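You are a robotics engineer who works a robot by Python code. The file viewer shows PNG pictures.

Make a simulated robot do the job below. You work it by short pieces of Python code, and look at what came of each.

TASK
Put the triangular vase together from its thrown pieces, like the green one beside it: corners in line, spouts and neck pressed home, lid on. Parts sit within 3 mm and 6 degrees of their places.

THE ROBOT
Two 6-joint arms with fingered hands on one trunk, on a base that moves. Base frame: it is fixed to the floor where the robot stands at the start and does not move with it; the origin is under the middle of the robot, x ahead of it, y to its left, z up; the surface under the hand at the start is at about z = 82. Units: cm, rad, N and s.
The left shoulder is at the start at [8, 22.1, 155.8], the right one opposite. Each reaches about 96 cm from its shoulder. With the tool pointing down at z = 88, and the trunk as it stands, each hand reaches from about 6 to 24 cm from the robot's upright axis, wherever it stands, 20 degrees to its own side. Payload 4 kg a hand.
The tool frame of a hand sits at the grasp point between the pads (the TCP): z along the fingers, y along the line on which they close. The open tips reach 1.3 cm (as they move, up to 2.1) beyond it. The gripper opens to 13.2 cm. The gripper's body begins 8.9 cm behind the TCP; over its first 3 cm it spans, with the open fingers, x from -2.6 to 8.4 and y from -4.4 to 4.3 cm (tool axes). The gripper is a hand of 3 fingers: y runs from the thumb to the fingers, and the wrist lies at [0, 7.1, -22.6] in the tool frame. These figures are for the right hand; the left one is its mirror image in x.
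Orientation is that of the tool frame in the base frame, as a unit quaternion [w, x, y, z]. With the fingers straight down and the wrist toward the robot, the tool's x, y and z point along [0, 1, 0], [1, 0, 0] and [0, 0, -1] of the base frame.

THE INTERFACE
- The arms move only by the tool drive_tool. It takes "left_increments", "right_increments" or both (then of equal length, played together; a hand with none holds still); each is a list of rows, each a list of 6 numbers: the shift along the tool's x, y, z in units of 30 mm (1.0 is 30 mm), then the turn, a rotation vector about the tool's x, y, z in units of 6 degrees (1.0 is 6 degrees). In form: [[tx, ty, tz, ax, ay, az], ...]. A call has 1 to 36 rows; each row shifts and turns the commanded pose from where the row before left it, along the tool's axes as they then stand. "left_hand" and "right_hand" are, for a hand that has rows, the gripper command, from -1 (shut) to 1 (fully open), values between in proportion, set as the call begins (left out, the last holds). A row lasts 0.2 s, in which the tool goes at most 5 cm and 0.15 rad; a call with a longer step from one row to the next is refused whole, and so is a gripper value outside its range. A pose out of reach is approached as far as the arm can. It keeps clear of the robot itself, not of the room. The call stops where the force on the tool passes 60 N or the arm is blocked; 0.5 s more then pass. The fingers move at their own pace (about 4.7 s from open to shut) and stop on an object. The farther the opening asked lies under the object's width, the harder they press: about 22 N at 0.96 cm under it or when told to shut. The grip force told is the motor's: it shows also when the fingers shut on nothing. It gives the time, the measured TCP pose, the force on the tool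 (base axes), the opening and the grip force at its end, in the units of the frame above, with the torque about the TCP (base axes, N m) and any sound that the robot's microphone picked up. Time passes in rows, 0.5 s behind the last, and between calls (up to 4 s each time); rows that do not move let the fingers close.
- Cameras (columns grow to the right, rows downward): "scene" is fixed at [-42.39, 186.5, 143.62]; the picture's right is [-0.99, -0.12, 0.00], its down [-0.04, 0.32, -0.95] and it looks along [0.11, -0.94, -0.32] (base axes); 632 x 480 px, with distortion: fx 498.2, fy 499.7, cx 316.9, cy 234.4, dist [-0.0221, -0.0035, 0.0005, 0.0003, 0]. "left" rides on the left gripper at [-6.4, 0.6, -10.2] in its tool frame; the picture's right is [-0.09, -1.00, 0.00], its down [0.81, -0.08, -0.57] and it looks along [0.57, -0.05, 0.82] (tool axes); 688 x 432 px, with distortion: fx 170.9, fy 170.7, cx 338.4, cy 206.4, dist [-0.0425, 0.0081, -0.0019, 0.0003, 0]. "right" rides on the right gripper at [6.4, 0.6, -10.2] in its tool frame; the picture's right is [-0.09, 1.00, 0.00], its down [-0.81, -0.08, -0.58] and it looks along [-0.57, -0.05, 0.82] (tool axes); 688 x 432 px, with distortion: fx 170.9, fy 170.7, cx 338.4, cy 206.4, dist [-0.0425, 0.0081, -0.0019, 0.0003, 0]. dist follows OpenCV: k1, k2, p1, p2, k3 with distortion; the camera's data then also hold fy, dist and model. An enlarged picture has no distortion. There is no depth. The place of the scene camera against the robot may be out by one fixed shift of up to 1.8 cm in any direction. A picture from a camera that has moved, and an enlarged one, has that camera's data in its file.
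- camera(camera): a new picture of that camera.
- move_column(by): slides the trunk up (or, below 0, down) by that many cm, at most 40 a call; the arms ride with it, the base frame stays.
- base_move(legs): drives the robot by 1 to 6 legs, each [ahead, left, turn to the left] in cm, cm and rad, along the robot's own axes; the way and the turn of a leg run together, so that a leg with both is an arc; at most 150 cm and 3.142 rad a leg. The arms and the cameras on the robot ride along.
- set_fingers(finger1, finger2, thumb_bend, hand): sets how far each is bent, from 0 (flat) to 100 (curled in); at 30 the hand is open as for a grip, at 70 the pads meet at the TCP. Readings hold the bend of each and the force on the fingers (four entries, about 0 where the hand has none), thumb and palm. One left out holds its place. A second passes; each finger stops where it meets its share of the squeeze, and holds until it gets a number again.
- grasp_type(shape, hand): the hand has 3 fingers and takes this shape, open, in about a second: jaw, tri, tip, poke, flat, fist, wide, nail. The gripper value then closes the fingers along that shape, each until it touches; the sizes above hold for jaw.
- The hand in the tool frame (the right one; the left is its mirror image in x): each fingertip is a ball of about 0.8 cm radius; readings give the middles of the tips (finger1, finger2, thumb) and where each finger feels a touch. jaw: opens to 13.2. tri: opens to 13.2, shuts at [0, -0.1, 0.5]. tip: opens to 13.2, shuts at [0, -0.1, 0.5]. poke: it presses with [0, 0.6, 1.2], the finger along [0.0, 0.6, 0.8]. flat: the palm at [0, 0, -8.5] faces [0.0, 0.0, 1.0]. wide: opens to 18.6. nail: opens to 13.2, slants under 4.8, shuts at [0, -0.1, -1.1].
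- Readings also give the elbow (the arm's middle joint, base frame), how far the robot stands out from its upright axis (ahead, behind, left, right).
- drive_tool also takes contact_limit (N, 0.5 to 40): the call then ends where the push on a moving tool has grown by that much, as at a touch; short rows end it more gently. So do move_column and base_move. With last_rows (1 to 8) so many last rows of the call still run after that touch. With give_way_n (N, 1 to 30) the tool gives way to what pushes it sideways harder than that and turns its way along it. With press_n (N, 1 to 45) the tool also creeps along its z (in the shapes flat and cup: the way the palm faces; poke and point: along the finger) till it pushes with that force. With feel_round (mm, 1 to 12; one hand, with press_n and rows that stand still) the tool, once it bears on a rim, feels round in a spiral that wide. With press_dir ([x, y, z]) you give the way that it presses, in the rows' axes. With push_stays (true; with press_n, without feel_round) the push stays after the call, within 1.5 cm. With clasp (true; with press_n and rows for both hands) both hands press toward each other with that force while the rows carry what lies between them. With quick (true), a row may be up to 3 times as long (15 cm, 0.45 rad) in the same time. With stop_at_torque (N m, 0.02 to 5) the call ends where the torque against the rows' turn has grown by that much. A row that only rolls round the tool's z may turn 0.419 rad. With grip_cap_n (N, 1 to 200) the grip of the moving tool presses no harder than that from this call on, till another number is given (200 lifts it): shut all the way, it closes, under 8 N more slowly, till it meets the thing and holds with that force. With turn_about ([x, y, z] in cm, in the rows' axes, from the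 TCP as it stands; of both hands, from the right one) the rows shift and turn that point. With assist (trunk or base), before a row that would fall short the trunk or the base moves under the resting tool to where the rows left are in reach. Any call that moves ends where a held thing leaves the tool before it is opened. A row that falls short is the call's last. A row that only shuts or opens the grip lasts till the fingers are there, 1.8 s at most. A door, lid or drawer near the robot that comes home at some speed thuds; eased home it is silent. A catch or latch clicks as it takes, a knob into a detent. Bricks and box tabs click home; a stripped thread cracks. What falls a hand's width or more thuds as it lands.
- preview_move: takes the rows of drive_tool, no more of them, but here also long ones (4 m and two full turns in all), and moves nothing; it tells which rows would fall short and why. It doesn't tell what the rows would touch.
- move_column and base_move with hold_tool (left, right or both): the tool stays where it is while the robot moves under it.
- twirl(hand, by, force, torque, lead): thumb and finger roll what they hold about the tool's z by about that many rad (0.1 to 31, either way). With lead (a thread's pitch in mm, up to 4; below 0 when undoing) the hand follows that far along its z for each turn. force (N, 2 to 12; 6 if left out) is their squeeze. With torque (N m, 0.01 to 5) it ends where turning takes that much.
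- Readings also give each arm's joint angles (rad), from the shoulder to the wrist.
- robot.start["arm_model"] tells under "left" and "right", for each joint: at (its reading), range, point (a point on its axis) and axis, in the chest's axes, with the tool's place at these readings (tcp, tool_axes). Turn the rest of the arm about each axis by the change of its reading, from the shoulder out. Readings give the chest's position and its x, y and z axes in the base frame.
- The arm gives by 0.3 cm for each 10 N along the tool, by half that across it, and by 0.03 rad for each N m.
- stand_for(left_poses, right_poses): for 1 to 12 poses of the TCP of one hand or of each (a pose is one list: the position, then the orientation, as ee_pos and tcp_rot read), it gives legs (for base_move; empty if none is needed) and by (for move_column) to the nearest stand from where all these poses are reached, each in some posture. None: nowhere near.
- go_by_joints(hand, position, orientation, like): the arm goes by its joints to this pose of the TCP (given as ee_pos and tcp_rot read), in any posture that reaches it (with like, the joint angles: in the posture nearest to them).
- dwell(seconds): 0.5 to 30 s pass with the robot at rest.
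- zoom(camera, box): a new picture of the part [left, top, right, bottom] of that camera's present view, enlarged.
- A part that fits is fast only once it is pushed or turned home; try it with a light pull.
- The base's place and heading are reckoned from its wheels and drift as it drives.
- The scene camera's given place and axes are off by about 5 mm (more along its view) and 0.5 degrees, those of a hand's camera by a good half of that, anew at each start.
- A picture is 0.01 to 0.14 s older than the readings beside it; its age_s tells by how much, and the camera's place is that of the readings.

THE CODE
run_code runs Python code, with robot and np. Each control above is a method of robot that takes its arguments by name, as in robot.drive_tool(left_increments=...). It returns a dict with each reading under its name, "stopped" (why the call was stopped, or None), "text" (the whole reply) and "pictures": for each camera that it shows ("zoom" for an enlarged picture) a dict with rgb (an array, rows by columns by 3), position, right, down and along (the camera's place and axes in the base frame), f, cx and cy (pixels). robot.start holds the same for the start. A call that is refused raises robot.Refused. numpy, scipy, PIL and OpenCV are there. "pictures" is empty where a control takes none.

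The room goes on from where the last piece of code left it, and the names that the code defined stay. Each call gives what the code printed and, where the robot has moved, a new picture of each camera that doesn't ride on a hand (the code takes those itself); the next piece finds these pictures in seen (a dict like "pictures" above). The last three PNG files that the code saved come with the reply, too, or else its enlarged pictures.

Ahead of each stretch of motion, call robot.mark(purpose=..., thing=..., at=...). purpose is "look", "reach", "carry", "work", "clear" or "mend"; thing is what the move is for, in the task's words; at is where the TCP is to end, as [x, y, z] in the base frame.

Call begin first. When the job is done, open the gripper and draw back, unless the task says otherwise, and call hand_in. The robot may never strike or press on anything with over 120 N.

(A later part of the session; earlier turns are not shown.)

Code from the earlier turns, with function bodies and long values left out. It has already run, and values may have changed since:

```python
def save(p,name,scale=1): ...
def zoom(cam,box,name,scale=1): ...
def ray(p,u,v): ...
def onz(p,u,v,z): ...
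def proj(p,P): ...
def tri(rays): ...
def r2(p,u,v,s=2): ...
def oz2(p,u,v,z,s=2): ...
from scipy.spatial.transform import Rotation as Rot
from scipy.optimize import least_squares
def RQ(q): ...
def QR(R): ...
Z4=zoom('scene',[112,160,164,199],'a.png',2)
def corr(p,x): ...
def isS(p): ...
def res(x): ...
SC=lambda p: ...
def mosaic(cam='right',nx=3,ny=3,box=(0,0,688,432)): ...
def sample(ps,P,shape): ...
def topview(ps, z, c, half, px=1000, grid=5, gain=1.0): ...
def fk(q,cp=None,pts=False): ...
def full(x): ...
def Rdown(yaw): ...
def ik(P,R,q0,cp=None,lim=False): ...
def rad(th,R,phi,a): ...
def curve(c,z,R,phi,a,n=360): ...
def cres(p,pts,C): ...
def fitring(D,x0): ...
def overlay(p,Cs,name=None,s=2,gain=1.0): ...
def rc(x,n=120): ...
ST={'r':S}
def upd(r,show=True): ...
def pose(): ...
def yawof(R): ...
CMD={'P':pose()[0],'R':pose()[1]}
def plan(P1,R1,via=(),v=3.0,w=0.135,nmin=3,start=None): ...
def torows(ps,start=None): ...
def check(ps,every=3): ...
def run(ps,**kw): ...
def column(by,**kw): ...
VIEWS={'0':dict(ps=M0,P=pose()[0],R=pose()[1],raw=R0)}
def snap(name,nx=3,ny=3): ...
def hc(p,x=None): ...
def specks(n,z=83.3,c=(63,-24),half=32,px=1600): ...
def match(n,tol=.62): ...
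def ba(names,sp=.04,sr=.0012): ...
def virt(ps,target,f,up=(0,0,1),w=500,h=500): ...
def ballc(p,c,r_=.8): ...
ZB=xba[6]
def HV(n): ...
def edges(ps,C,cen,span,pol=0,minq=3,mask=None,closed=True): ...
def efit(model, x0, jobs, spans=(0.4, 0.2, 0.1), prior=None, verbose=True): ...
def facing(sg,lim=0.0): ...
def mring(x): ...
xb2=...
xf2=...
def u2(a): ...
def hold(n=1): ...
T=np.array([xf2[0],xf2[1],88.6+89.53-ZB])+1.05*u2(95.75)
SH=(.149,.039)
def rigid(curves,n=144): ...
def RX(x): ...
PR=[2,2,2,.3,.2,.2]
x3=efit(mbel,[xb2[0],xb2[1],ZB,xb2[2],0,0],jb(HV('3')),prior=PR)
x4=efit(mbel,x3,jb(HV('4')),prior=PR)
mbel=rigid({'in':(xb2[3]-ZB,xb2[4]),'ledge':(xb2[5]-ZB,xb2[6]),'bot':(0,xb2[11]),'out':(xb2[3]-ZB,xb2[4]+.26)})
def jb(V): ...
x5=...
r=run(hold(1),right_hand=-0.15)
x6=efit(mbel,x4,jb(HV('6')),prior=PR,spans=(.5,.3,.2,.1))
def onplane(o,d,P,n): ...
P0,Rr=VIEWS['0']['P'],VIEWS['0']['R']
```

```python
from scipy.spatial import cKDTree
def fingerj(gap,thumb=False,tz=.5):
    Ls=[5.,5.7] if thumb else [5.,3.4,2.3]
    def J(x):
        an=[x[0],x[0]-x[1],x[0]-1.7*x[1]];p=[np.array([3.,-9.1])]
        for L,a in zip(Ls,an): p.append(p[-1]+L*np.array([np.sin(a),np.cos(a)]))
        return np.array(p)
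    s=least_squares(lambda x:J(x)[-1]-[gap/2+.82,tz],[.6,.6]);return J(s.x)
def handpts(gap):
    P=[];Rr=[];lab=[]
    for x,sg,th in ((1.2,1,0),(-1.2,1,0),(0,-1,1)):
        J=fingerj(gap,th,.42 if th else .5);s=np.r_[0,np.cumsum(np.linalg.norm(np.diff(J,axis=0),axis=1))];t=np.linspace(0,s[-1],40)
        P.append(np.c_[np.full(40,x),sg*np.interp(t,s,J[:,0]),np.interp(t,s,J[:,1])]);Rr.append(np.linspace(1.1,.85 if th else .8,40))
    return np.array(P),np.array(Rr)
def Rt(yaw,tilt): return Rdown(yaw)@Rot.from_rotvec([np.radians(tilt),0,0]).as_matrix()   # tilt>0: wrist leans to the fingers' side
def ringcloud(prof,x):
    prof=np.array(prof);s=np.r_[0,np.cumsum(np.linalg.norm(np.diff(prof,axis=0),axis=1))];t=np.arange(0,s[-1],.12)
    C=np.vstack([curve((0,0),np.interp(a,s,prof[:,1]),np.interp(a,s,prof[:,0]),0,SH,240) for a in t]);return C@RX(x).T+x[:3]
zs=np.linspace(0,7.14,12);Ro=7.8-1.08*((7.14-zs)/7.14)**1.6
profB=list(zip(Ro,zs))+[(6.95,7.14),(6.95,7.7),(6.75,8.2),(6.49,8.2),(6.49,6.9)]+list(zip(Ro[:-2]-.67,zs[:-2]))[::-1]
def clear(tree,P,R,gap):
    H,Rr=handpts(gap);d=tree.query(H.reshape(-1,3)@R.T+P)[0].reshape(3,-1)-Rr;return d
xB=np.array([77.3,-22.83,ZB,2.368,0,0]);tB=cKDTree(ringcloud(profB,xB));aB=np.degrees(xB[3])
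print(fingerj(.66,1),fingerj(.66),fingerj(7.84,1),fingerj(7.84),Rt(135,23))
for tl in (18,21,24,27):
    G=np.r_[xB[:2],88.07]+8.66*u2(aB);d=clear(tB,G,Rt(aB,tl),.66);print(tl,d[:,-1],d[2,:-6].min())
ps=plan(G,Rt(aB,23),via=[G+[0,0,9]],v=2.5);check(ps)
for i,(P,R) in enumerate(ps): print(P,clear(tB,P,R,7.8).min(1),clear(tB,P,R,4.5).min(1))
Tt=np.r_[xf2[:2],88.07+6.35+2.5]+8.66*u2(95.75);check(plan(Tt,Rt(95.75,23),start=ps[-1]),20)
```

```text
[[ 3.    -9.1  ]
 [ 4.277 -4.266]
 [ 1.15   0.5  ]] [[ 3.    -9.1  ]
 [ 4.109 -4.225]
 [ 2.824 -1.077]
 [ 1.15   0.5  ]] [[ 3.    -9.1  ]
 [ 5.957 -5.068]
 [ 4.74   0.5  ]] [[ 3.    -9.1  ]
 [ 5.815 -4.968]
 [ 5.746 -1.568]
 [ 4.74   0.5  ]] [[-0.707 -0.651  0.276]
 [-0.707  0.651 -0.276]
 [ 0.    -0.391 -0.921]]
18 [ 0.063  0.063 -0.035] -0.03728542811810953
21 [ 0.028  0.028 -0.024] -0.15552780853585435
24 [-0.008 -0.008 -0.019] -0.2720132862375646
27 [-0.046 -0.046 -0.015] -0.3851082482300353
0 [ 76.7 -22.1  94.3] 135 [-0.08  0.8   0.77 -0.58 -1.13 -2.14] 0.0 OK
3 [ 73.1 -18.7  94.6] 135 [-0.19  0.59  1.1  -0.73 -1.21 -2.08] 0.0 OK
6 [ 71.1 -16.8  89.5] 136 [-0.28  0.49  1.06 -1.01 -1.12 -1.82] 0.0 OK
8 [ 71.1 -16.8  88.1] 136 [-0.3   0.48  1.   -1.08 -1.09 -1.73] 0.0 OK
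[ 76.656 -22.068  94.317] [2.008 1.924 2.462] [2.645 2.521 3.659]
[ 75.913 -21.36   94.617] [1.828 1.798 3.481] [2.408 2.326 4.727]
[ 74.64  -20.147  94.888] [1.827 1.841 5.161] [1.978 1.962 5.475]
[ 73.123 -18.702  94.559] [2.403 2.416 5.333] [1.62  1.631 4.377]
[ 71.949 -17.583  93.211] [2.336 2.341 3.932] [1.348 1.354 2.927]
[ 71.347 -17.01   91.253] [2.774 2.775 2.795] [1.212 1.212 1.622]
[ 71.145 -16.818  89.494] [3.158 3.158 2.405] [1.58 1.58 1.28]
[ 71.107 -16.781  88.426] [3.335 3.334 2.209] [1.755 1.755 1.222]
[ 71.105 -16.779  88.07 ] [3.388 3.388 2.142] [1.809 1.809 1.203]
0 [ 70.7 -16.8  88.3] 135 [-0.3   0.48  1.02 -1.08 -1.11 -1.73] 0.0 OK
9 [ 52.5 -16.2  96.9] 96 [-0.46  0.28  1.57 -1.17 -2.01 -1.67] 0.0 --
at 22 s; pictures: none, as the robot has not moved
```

```python
G=np.r_[xB[:2],88.07]+8.6*u2(aB)
robot.mark(purpose='reach',thing='belly ring of the vase',at=G.tolist())
run(plan(G,Rt(aB,19),via=[G+[0,0,8.5]],v=2.2),right_hand=-0.5)
r=run(hold(1),right_hand=-1);print(r['right_fingertips'],r['right_bend'],r.get('right_mean force'))
snap('7');save(VIEWS['7']['raw'],'a.png',2)
x7=efit(mbel,x6,jb(HV('7')),prior=PR,spans=(.5,.3,.2,.1))
_=overlay(HV('7')[-1],list(mbel(x7).values()),'a.png',gain=1.3);_=zoom('scene',[72,166,132,211],'b.png',2)
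```

```text
t 24.8 stop None P [ 71.21 -16.63  88.03] yaw 135.55 z [ 0.23  -0.227 -0.947] F [-1.2, 0.1, 0.1] T [-0.01, -0.03, 0.0] gap 4.53 grip 0.1 ff [0.0, 0.0, 0.0, 0.0, 0.1, 0.0] q [-0.278, 0.492, 0.0, 1.025, -0.988, -1.101, -1.803] chest 144.25
   > right joints allow a turn about the tool's z of: [1.047, -0.873]
t 28.3 stop None P [ 71.16 -16.68  87.98] yaw 135.54 z [ 0.228 -0.223 -0.948] F [0.6, -1.3, -0.3] T [0.09, 0.07, 0.0] gap 0.39 grip 15.3 ff [7.6, 8.1, 0.0, 0.1, 16.2, 0.0] q [-0.278, 0.489, 0.0, 1.028, -0.983, -1.103, -1.806] chest 144.25
   > right_touch: [[0.93, 0.33, 0.52], [-0.93, 0.16, 0.64], [-0.08, -0.58, 0.33]]
   > right joints allow a turn about the tool's z of: [1.047, -0.873]
[[1.2, 0.66, 0.55], [-1.19, 0.76, 0.5], [-0.09, -1.1, 0.36]] [70.0, 71.0, 68.0] [0.42, -0.48, 0.05]
x [ 76.521 -22.949  83.584   2.387  -0.015   0.03 ]
   [('in', 58, 0.013), ('ledge', 31, 0.028), ('bot', 61, 0.025), ('out', 23, 0.061)]
at 28 s; pictures: scene, a.png, b.png
```

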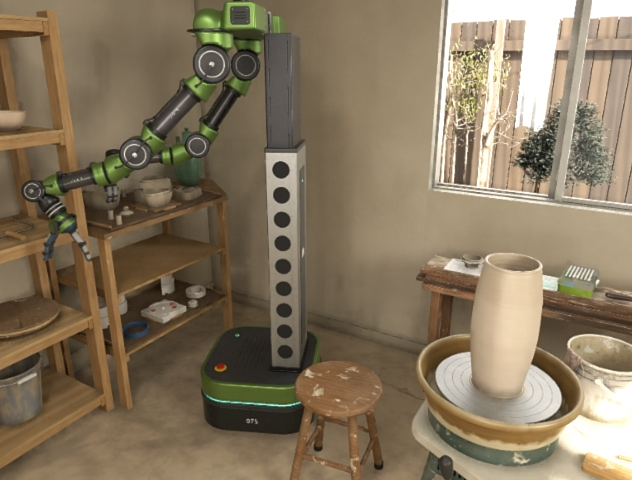

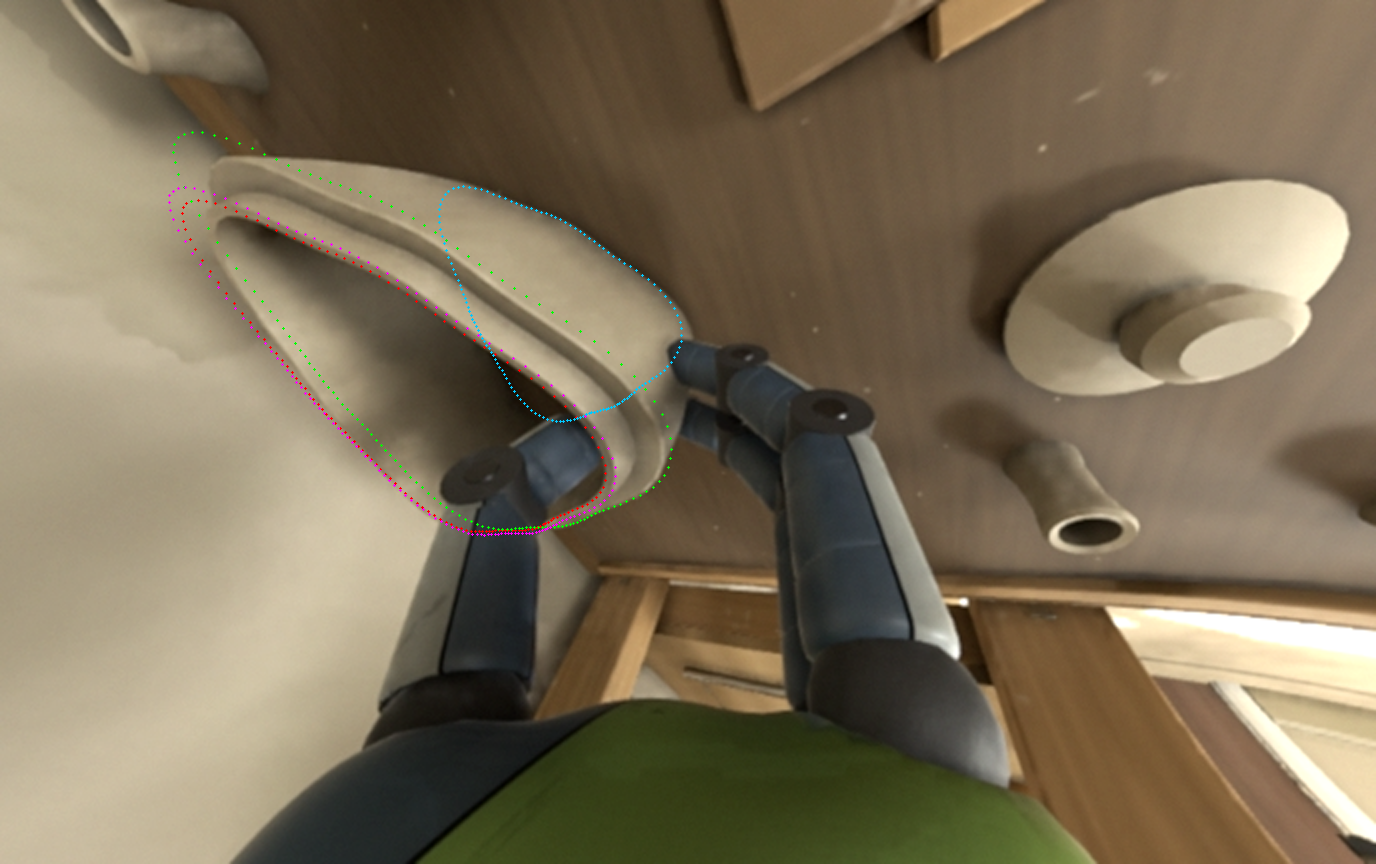

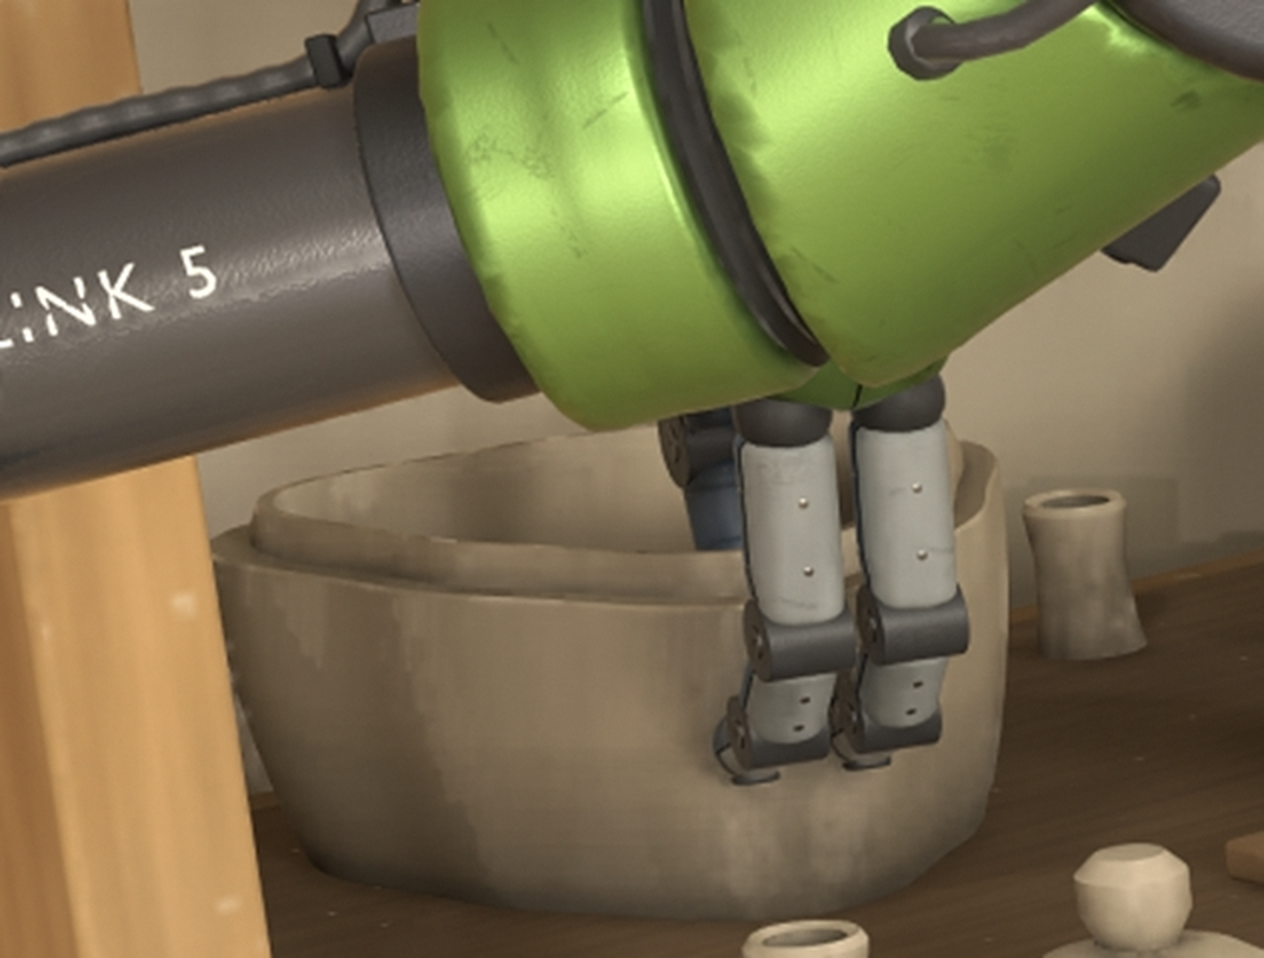

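```python
mbel=rigid({'in':(xb2[3]-ZB,xb2[4]),'ledge':(xb2[5]-ZB,xb2[6]),'bot':(0,xb2[11]),'out':(xb2[3]-ZB,xb2[4]+.26),'botout':(0,6.716)})
def jo(V): return [(V,'in',1,facing(1,.0)),(V,'botout',-1,facing(1,.15)),(V,'out',0,facing(-1,.6))]
x7=efit(mbel,xB,jo(HV('7')),prior=PR,spans=(.25,.15,.1))
Tt=np.r_[xf2[:2],88.07+6.35]+8.6*u2(95.75)
robot.mark(purpose='carry',thing='belly ring of the vase',at=Tt.tolist())
r=run(plan(CMD['P']+[0,0,2.5],CMD['R'],v=.8));print(r['right_fingertips'])
snap('8')
_=overlay(HV('7')[-1],list(mbel(x7).values()),'a.png',gain=1.1)
_=overlay(HV('8')[-1],list(mbel(x7+[0,0,2.4,0,0,0]).values()),'b.png',gain=1.1);_=zoom('scene',[72,166,132,211],'c.png',2)
```

```text
x [ 77.311 -22.742  83.236   2.373   0.003  -0.   ]
   [('in', 52, 0.004), ('botout', 34, 0.007), ('out', 45, 0.018)]
t 30.1 stop None P [ 71.07 -16.88  90.76] yaw 135.57 z [ 0.234 -0.227 -0.945] F [-0.3, -0.3, -5.4] T [0.27, 0.34, 0.02] gap 0.42 grip 22.3 ff [12.1, 12.9, 0.0, 0.0, 25.5, 0.0] q [-0.279, 0.471, 0.0, 1.133, -0.956, -1.15, -1.88] chest 144.25
   > right_touch: [[0.8, 0.42, 0.9], [-0.78, 0.42, 0.91], [-0.01, -0.97, -0.51]]
   > right joints allow a turn about the tool's z of: [1.571, -0.873]
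[[1.2, 0.66, 0.55], [-1.19, 0.76, 0.5], [-0.09, -1.1, 0.36]]
at 30 s; pictures: scene, a.png, b.png, c.png
```

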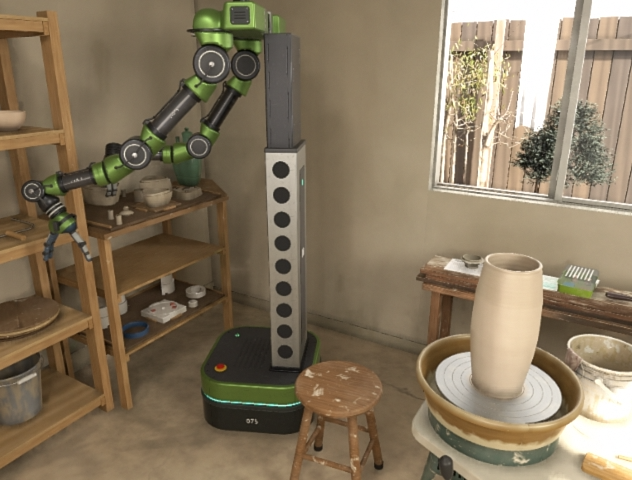

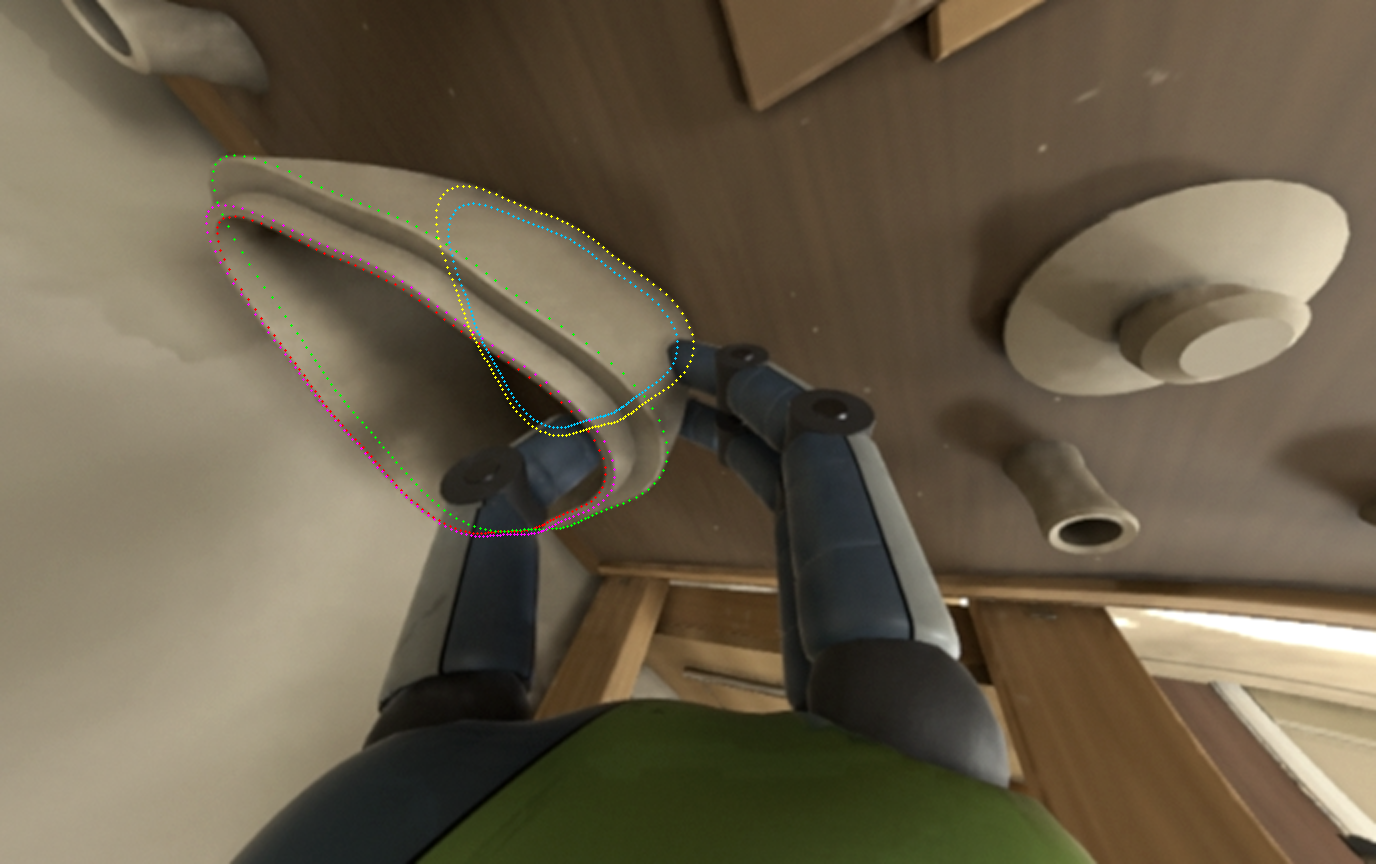

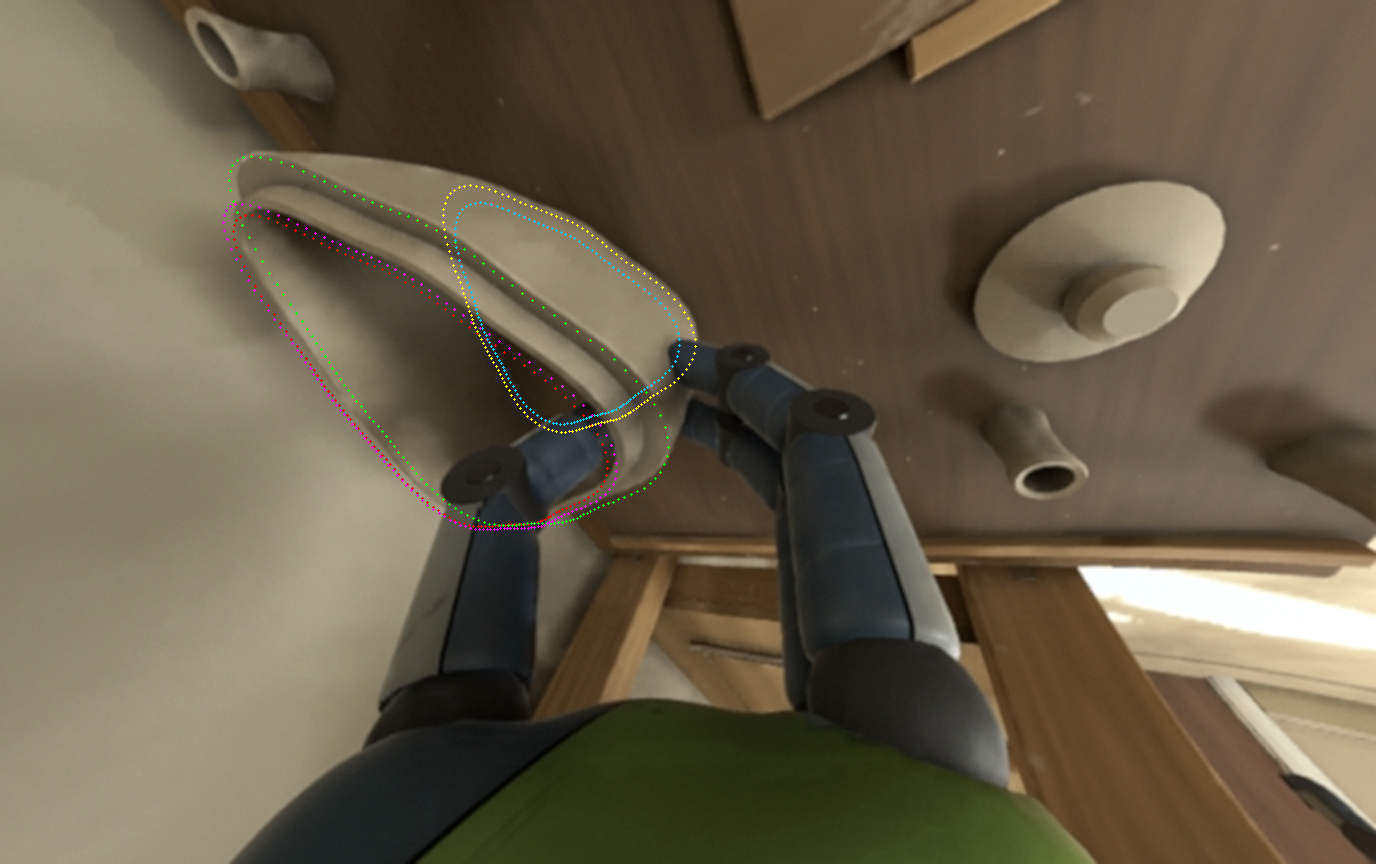

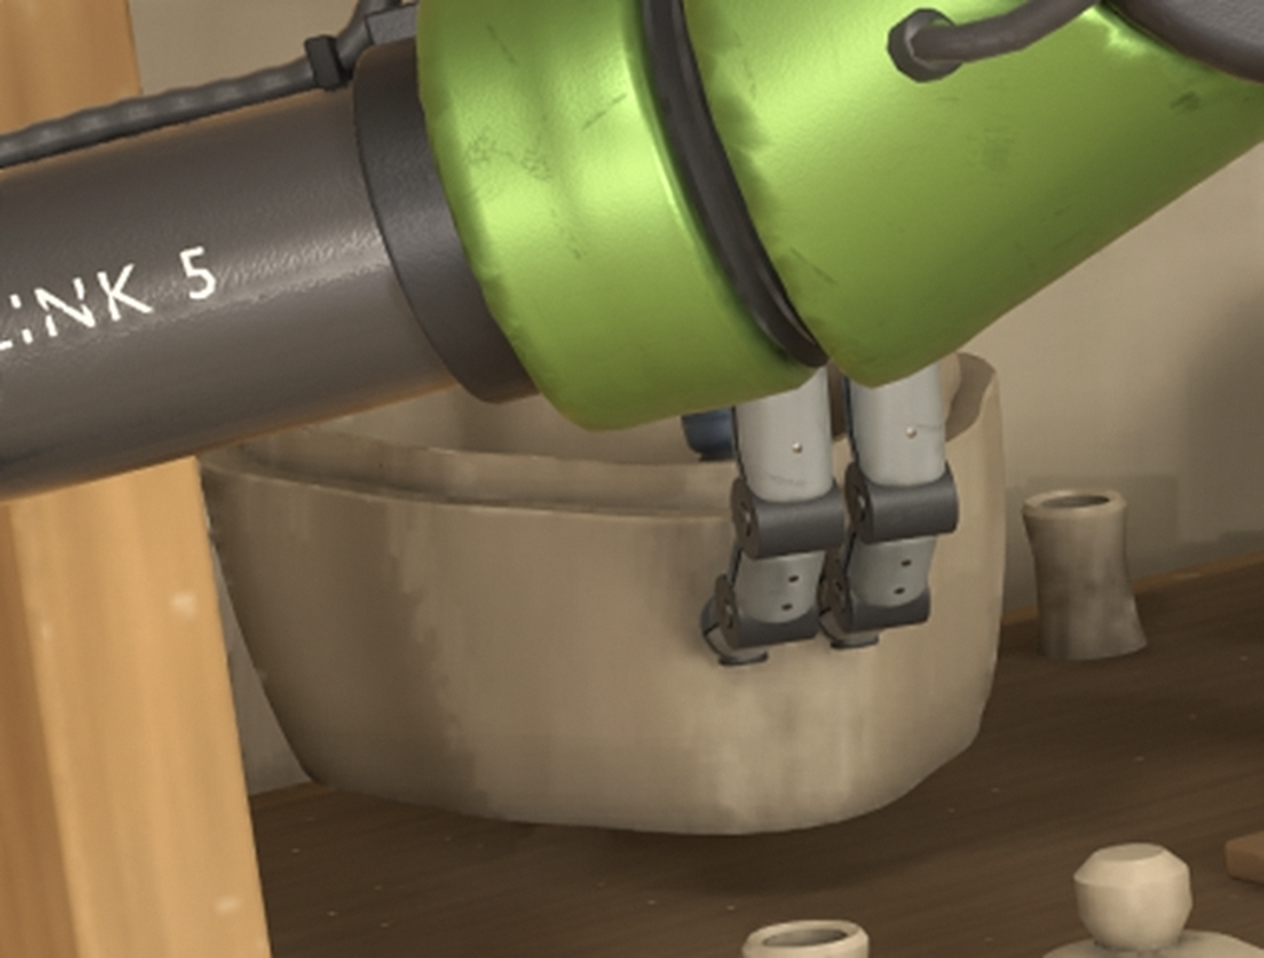

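```python
x8=efit(mbel,x7+[-.05,-.1,2.05,0,0,0],jo(HV('8')),prior=PR,spans=(.4,.25,.15,.1))
def camT(n):
    c=HV(n)[-1];return c['position'],np.c_[c['right'],c['down'],c['along']]
def toX(P,R):
    z=R[:,2];ax=np.cross([0,0,1],z);s=np.linalg.norm(ax);rv=ax/s*np.arcsin(s) if s>1e-9 else np.zeros(3)
    R2=Rot.from_rotvec(-rv).as_matrix()@R;return np.r_[P,np.arctan2(R2[1,0],R2[0,0]),rv[:2]]
def carryX(x,a,b):
    pa,Ra=camT(a);pb,Rb=camT(b);D=Rb@Ra.T;return toX(pb+D@(x[:3]-pa),D@RX(x))
print(carryX(x7,'7','8'))
p=virt(HV('8'),x8[:3]+[0,0,5],480,w=640,h=520);_=overlay(p,list(mbel(x8).values()),'a.png',gain=1.2)
print(ST['r']['right_touch'])
```

```text
x [ 77.264 -22.845  85.26    2.36   -0.006  -0.005]
   [('in', 52, 0.005), ('botout', 34, 0.007), ('out', 43, 0.02)]
[ 77.307 -22.748  85.99    2.376  -0.003  -0.008]
[[0.8, 0.42, 0.9], [-0.78, 0.42, 0.91], [-0.01, -0.97, -0.51]]
at 30 s; pictures: a.png
```

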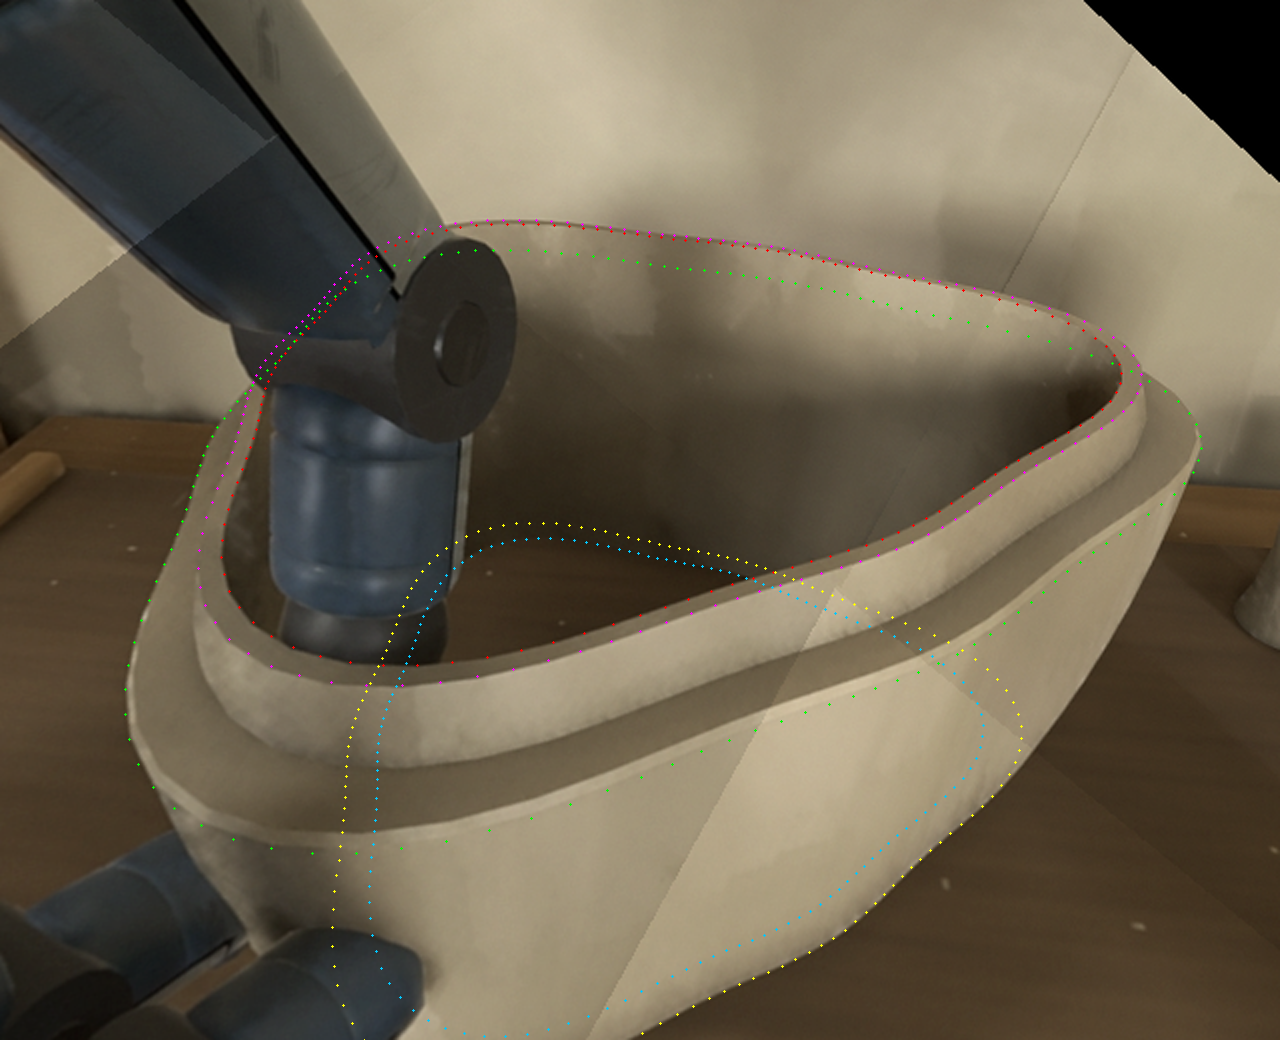

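```python
def moveobj(x,xt):
    D=RX(xt)@RX(x).T;return xt[:3]+D@(CMD['P']-x[:3]),D@CMD['R']
z0=ST['r']['chest position'][2];r=column(7.0);dz=r['chest position'][2]-z0
assert r['stopped'] is None and r['right_ft_force'][2]<-3
xF=np.array([xf2[0],xf2[1],89.53,xf2[2],0,0])
P1,R1=moveobj(x8+[0,0,dz,0,0,0],xF+[0,0,2.4,0,0,0])
ps=plan(P1,R1,v=2.2,w=.08);check(ps,20);run(ps)
snap('9');x9=carryX(x8,'8','9');print(x9)
mfoot=rigid({'in':(xf2[3]-89.53,xf2[4]),'ledge':(0,6.72),'out':(xf2[3]-89.53,xf2[4]+.26)})
_=overlay(HV('9')[-1],list(mbel(x9).values())+list(mfoot(xF).values()),'a.png',gain=1.1);VIEWS['9']['sc']=zoom('scene',[127,167,187,212],'b.png',2)
```

```text
t 31.5 stop None P [ 71.16 -16.78  97.65] yaw 135.46 z [ 0.235 -0.229 -0.945] F [-0.3, -0.8, -4.5] T [0.36, 0.32, 0.01] gap 0.42 grip 21.7 ff [12.1, 13.1, 0.0, 0.0, 25.6, 0.0] q [-0.279, 0.473, 0.0, 1.127, -0.958, -1.147, -1.876] chest 151.32
   > right_touch: [[0.78, 0.32, 0.92], [-0.82, 0.38, 0.88], [0.04, -0.99, -0.49]]
0 [ 70.8 -16.8  97.6] 135 [-0.28  0.48  1.11 -0.96 -1.15 -1.86] 0.0 OK
11 [ 52.5 -16.3  97.3] 96 [-0.43  0.25  1.45 -1.03 -1.91 -1.51] 0.0 OK
t 35.0 stop None P [ 52.39 -16.22  97.39] yaw 96.17 z [ 0.033 -0.314 -0.949] F [0.6, -0.6, -4.5] T [0.42, 0.07, 0.05] gap 0.41 grip 21.9 ff [12.2, 12.5, 0.1, 0.0, 25.1, 0.0] q [-0.429, 0.236, 0.0, 1.475, -1.031, -1.915, -1.518] chest 151.26
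   > right_touch: [[0.88, 0.39, 0.87], [-0.8, 0.35, 0.95], [0.02, -1.04, -0.47]]
   > right joints allow a turn about the tool's z of: [0.175, -1.571]
[ 53.317 -24.72   91.775   1.671   0.006   0.001]
at 35 s; pictures: scene, a.png, b.png
```

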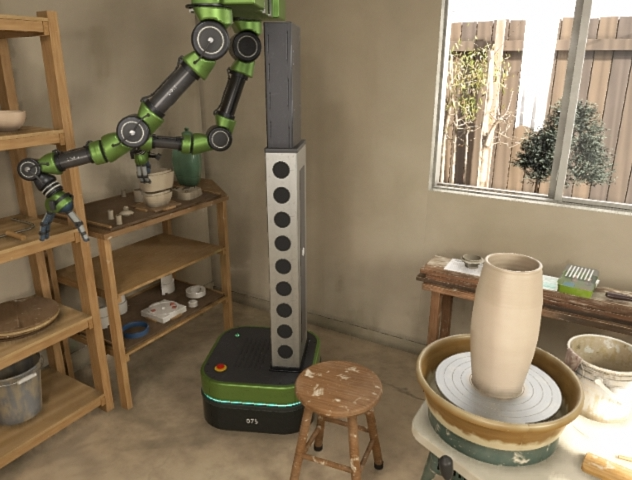

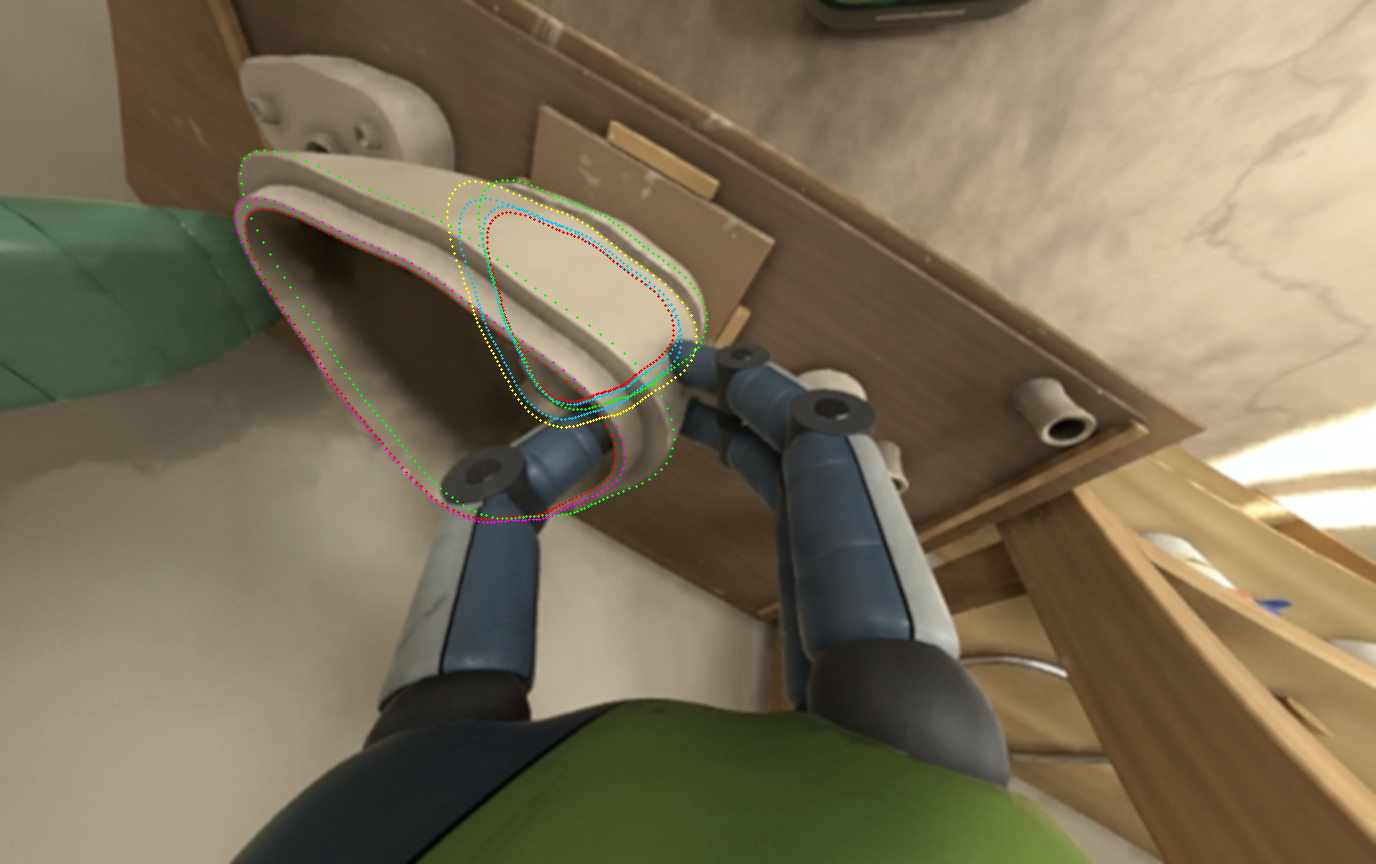

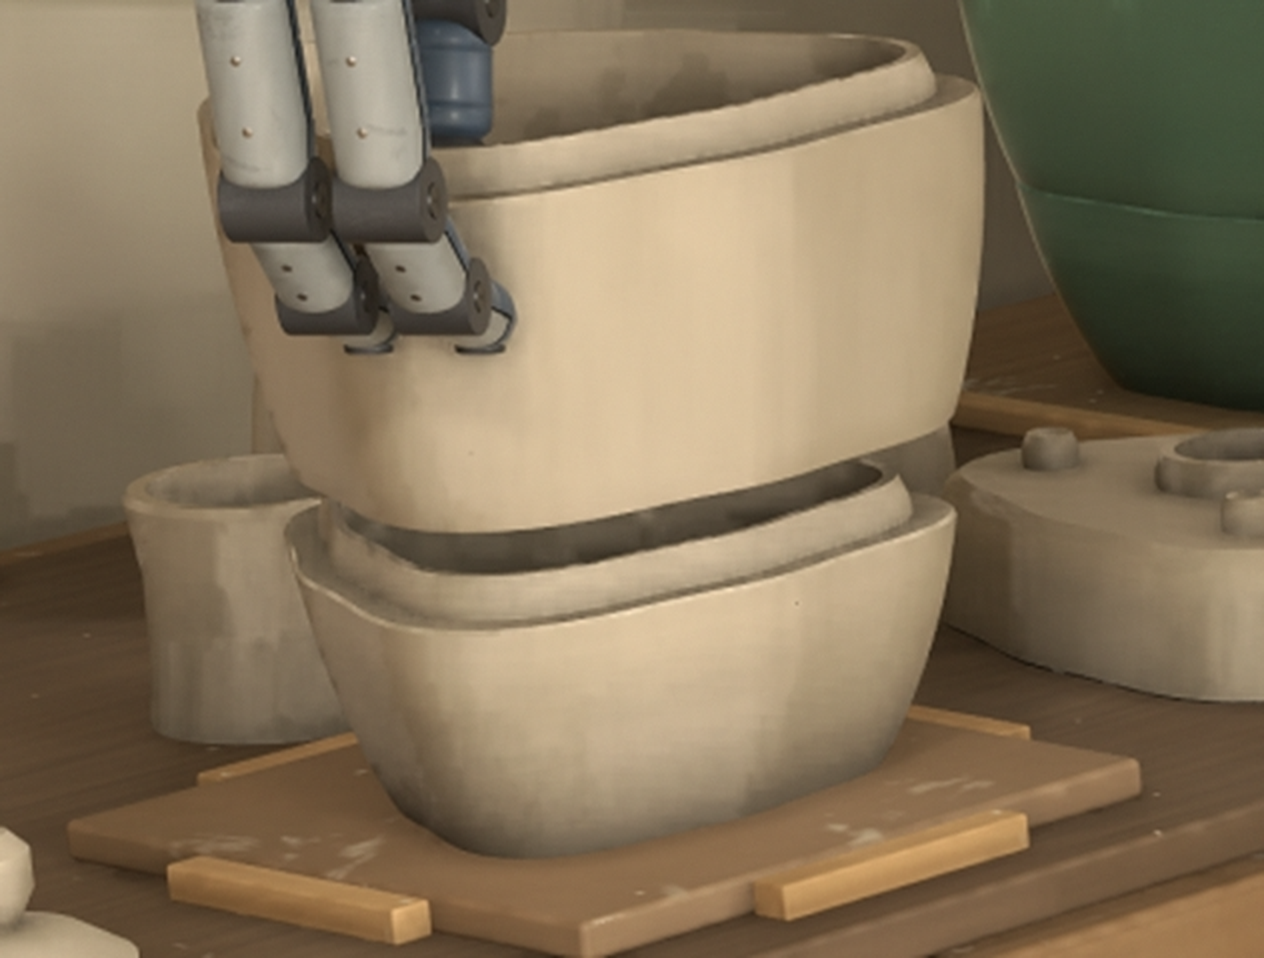

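```python
V=HV('9')
x9=efit(mbel,x9,jo(V),prior=PR,spans=(.25,.15,.1))
def angm(a0,a1):
    def m(C,o):
        d=C-C.mean(0);a=np.degrees(np.arctan2(d[:,1],d[:,0]));return (a-a0)%360<(a1-a0)%360
    return m
xF9=efit(mfoot,xF,[(V,'ledge',-1,angm(88,215))],prior=[1,1,.08,.005,.002,.002],spans=(.3,.15,.1))
print('ring-foot',x9-xF9)
# scene camera: register on the foot, then see the ring
sc=[SC(VIEWS['9']['sc'])]
xFs=efit(mfoot,xF,[(sc,'ledge',0,angm(0,225)),(sc,'in',1,angm(70,200))],prior=[1,1,.01,.002,.002,.002],spans=(.4,.2,.1))
sh=xFs-xF;x9s=efit(mbel,x9-xF9+xFs,[(sc,'botout',-1,angm(0,220)),(sc,'in',1,angm(110,210))],prior=[.3,.3,.1,.01,.01,.01],spans=(.3,.2,.1));print(x9s-xFs)
_=overlay(sc[0],[mbel(x9-xF9+xFs)[k] for k in('botout','in','ledge')]+[mfoot(xFs)['ledge']],'b.png')
p=virt(V,xF[:3]+[-2,1,1],1000,w=700,h=460);_=overlay(p,[mbel(x9)['botout'],mfoot(xF9)['ledge']],'a.png',gain=1.1)
```

```text
x [ 53.3   -24.742  91.694   1.668   0.008   0.007]
   [('in', 52, 0.005), ('botout', 34, 0.007), ('out', 41, 0.023)]
x [ 53.315 -24.847  89.456   1.674   0.     -0.   ]
   [('ledge', 27, 0.034)]
ring-foot [-0.015  0.105  2.238 -0.006  0.008  0.008]
x [ 54.057 -25.83   89.528   1.671  -0.001   0.004]
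   [('ledge', 85, 0.013), ('in', 40, 0.114)]
x [ 54.082 -26.045  91.588   1.672  -0.002  -0.002]
   [('botout', 81, 0.009), ('in', 40, 0.012)]
[ 0.025 -0.215  2.059  0.001 -0.001 -0.006]
at 35 s; pictures: b.png, a.png
```

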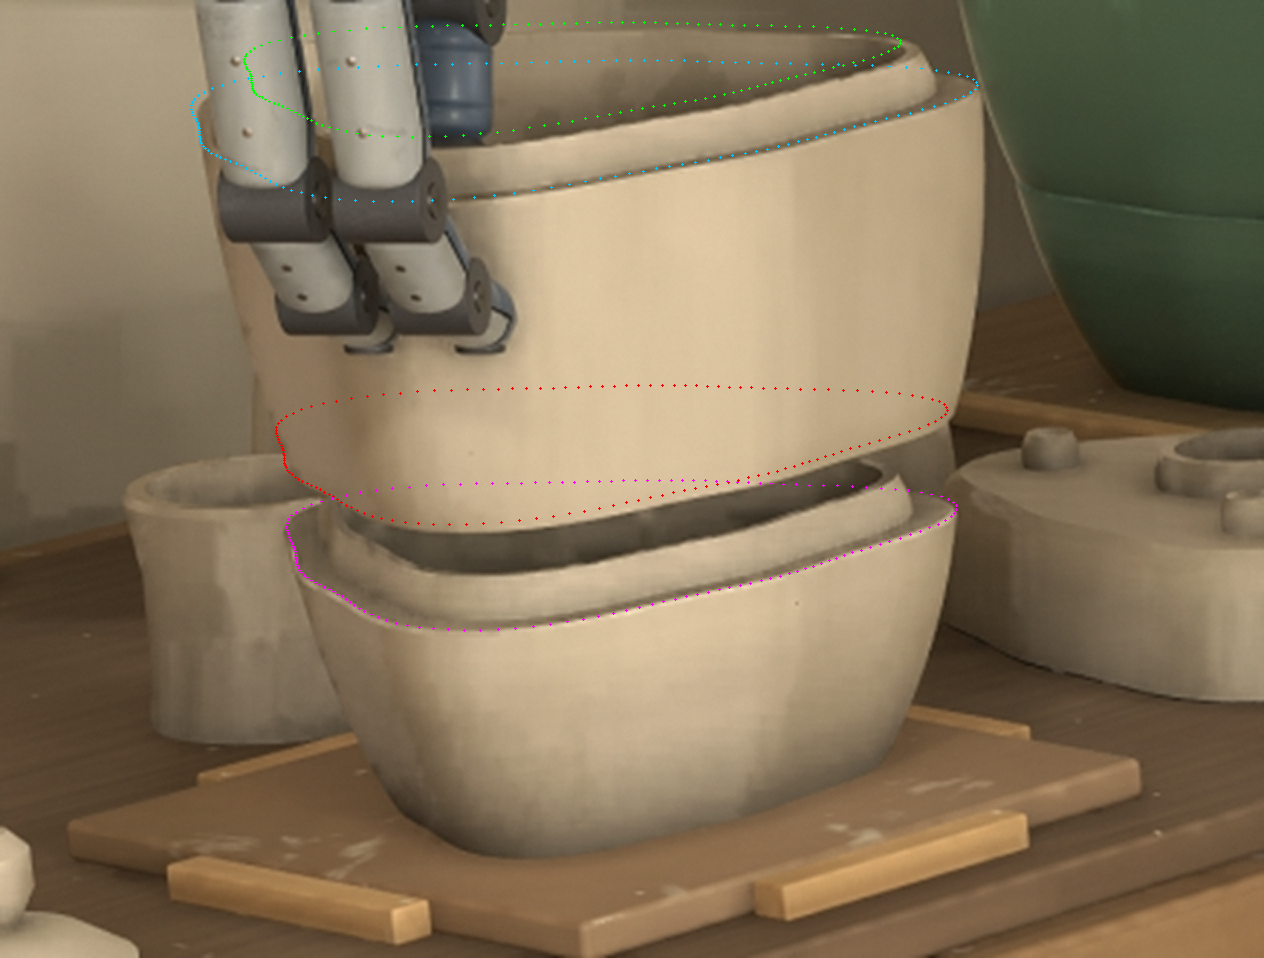

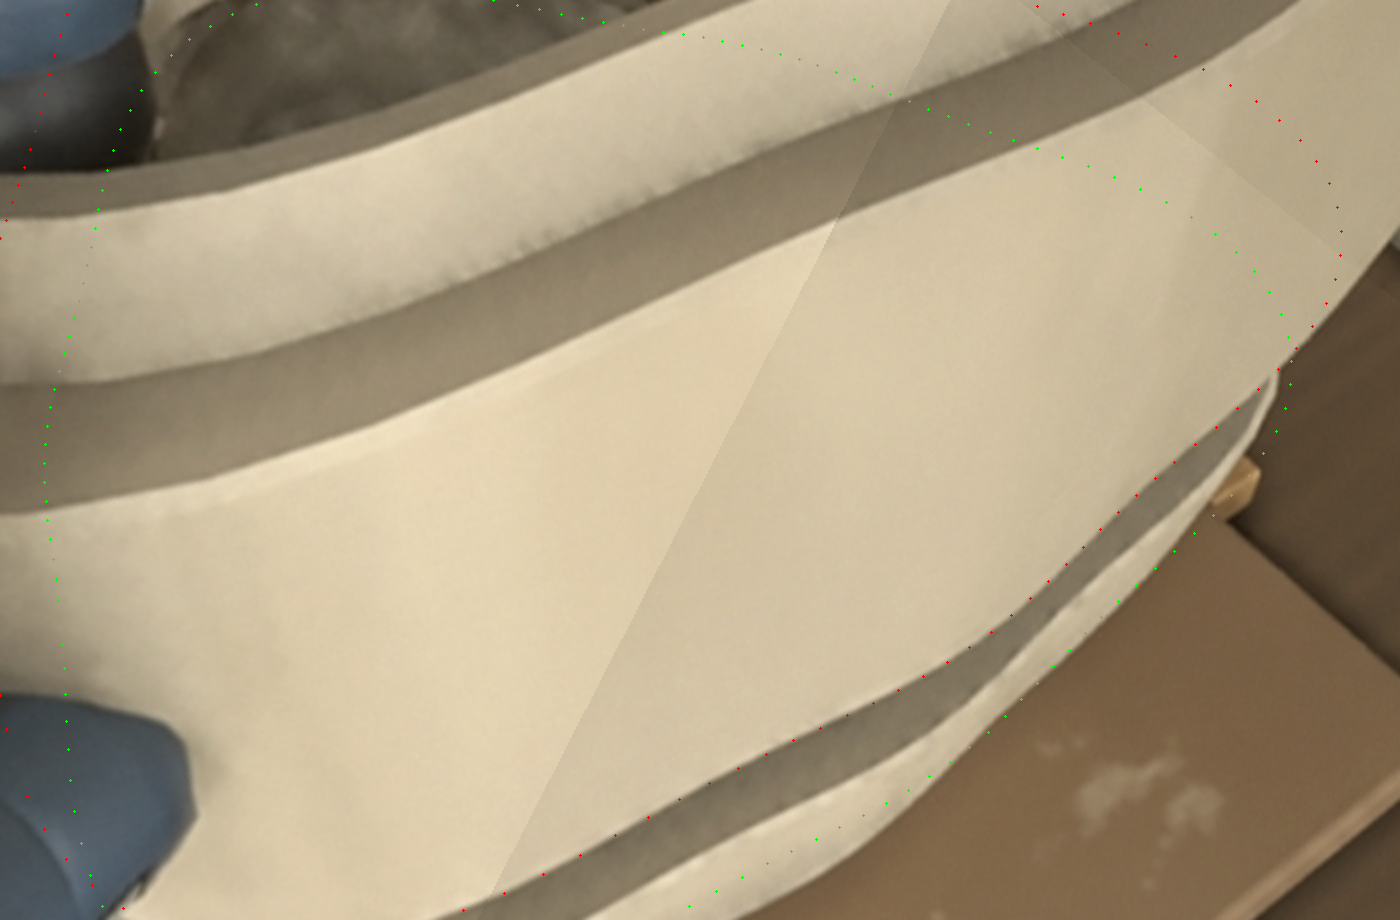

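```python
xn=x9.copy();xn[4:]*=.6
P1,R1=moveobj(xn,xF+[0,0,-.2,0,0,0])
robot.mark(purpose='carry',thing='belly ring of the vase',at=P1.tolist())
r=run(plan(P1,R1,via=[P1+[0,0,2]],v=.45)+[(P1,R1)]*2,contact_limit=9);print(r.get('right_mean force'))
snap('10');x10=efit(mbel,carryX(x9,'9','10'),jo(HV('10')),prior=PR,spans=(.25,.15,.1));print(x10-xF)
VIEWS['10']['sc']=zoom('scene',[127,167,187,212],'b.png',2)
```

```text
t 37.4 stop None P [ 52.37 -16.3   95.18] yaw 96.22 z [ 0.041 -0.322 -0.946] F [0.6, -0.3, 3.1] T [0.28, -0.06, 0.02] gap 0.42 grip 22.2 ff [11.4, 13.3, 0.1, 0.0, 25.6, 0.0] q [-0.431, 0.237, 0.0, 1.401, -1.021, -1.88, -1.454] chest 151.29
   > right_touch: [[0.76, 0.29, 0.78], [-0.7, 0.38, 0.86], [0.03, -0.94, -0.26]]
   > right joints allow a turn about the tool's z of: [0.175, -1.571]
[1.45, -1.18, 2.69]
x [ 53.05  -24.857  89.882   1.693  -0.005   0.012]
   [('in', 52, 0.009), ('botout', 17, 0.034), ('out', 29, 0.029)]
[-0.318 -0.052  0.352  0.022 -0.005  0.012]
at 37 s; pictures: scene, b.png
```

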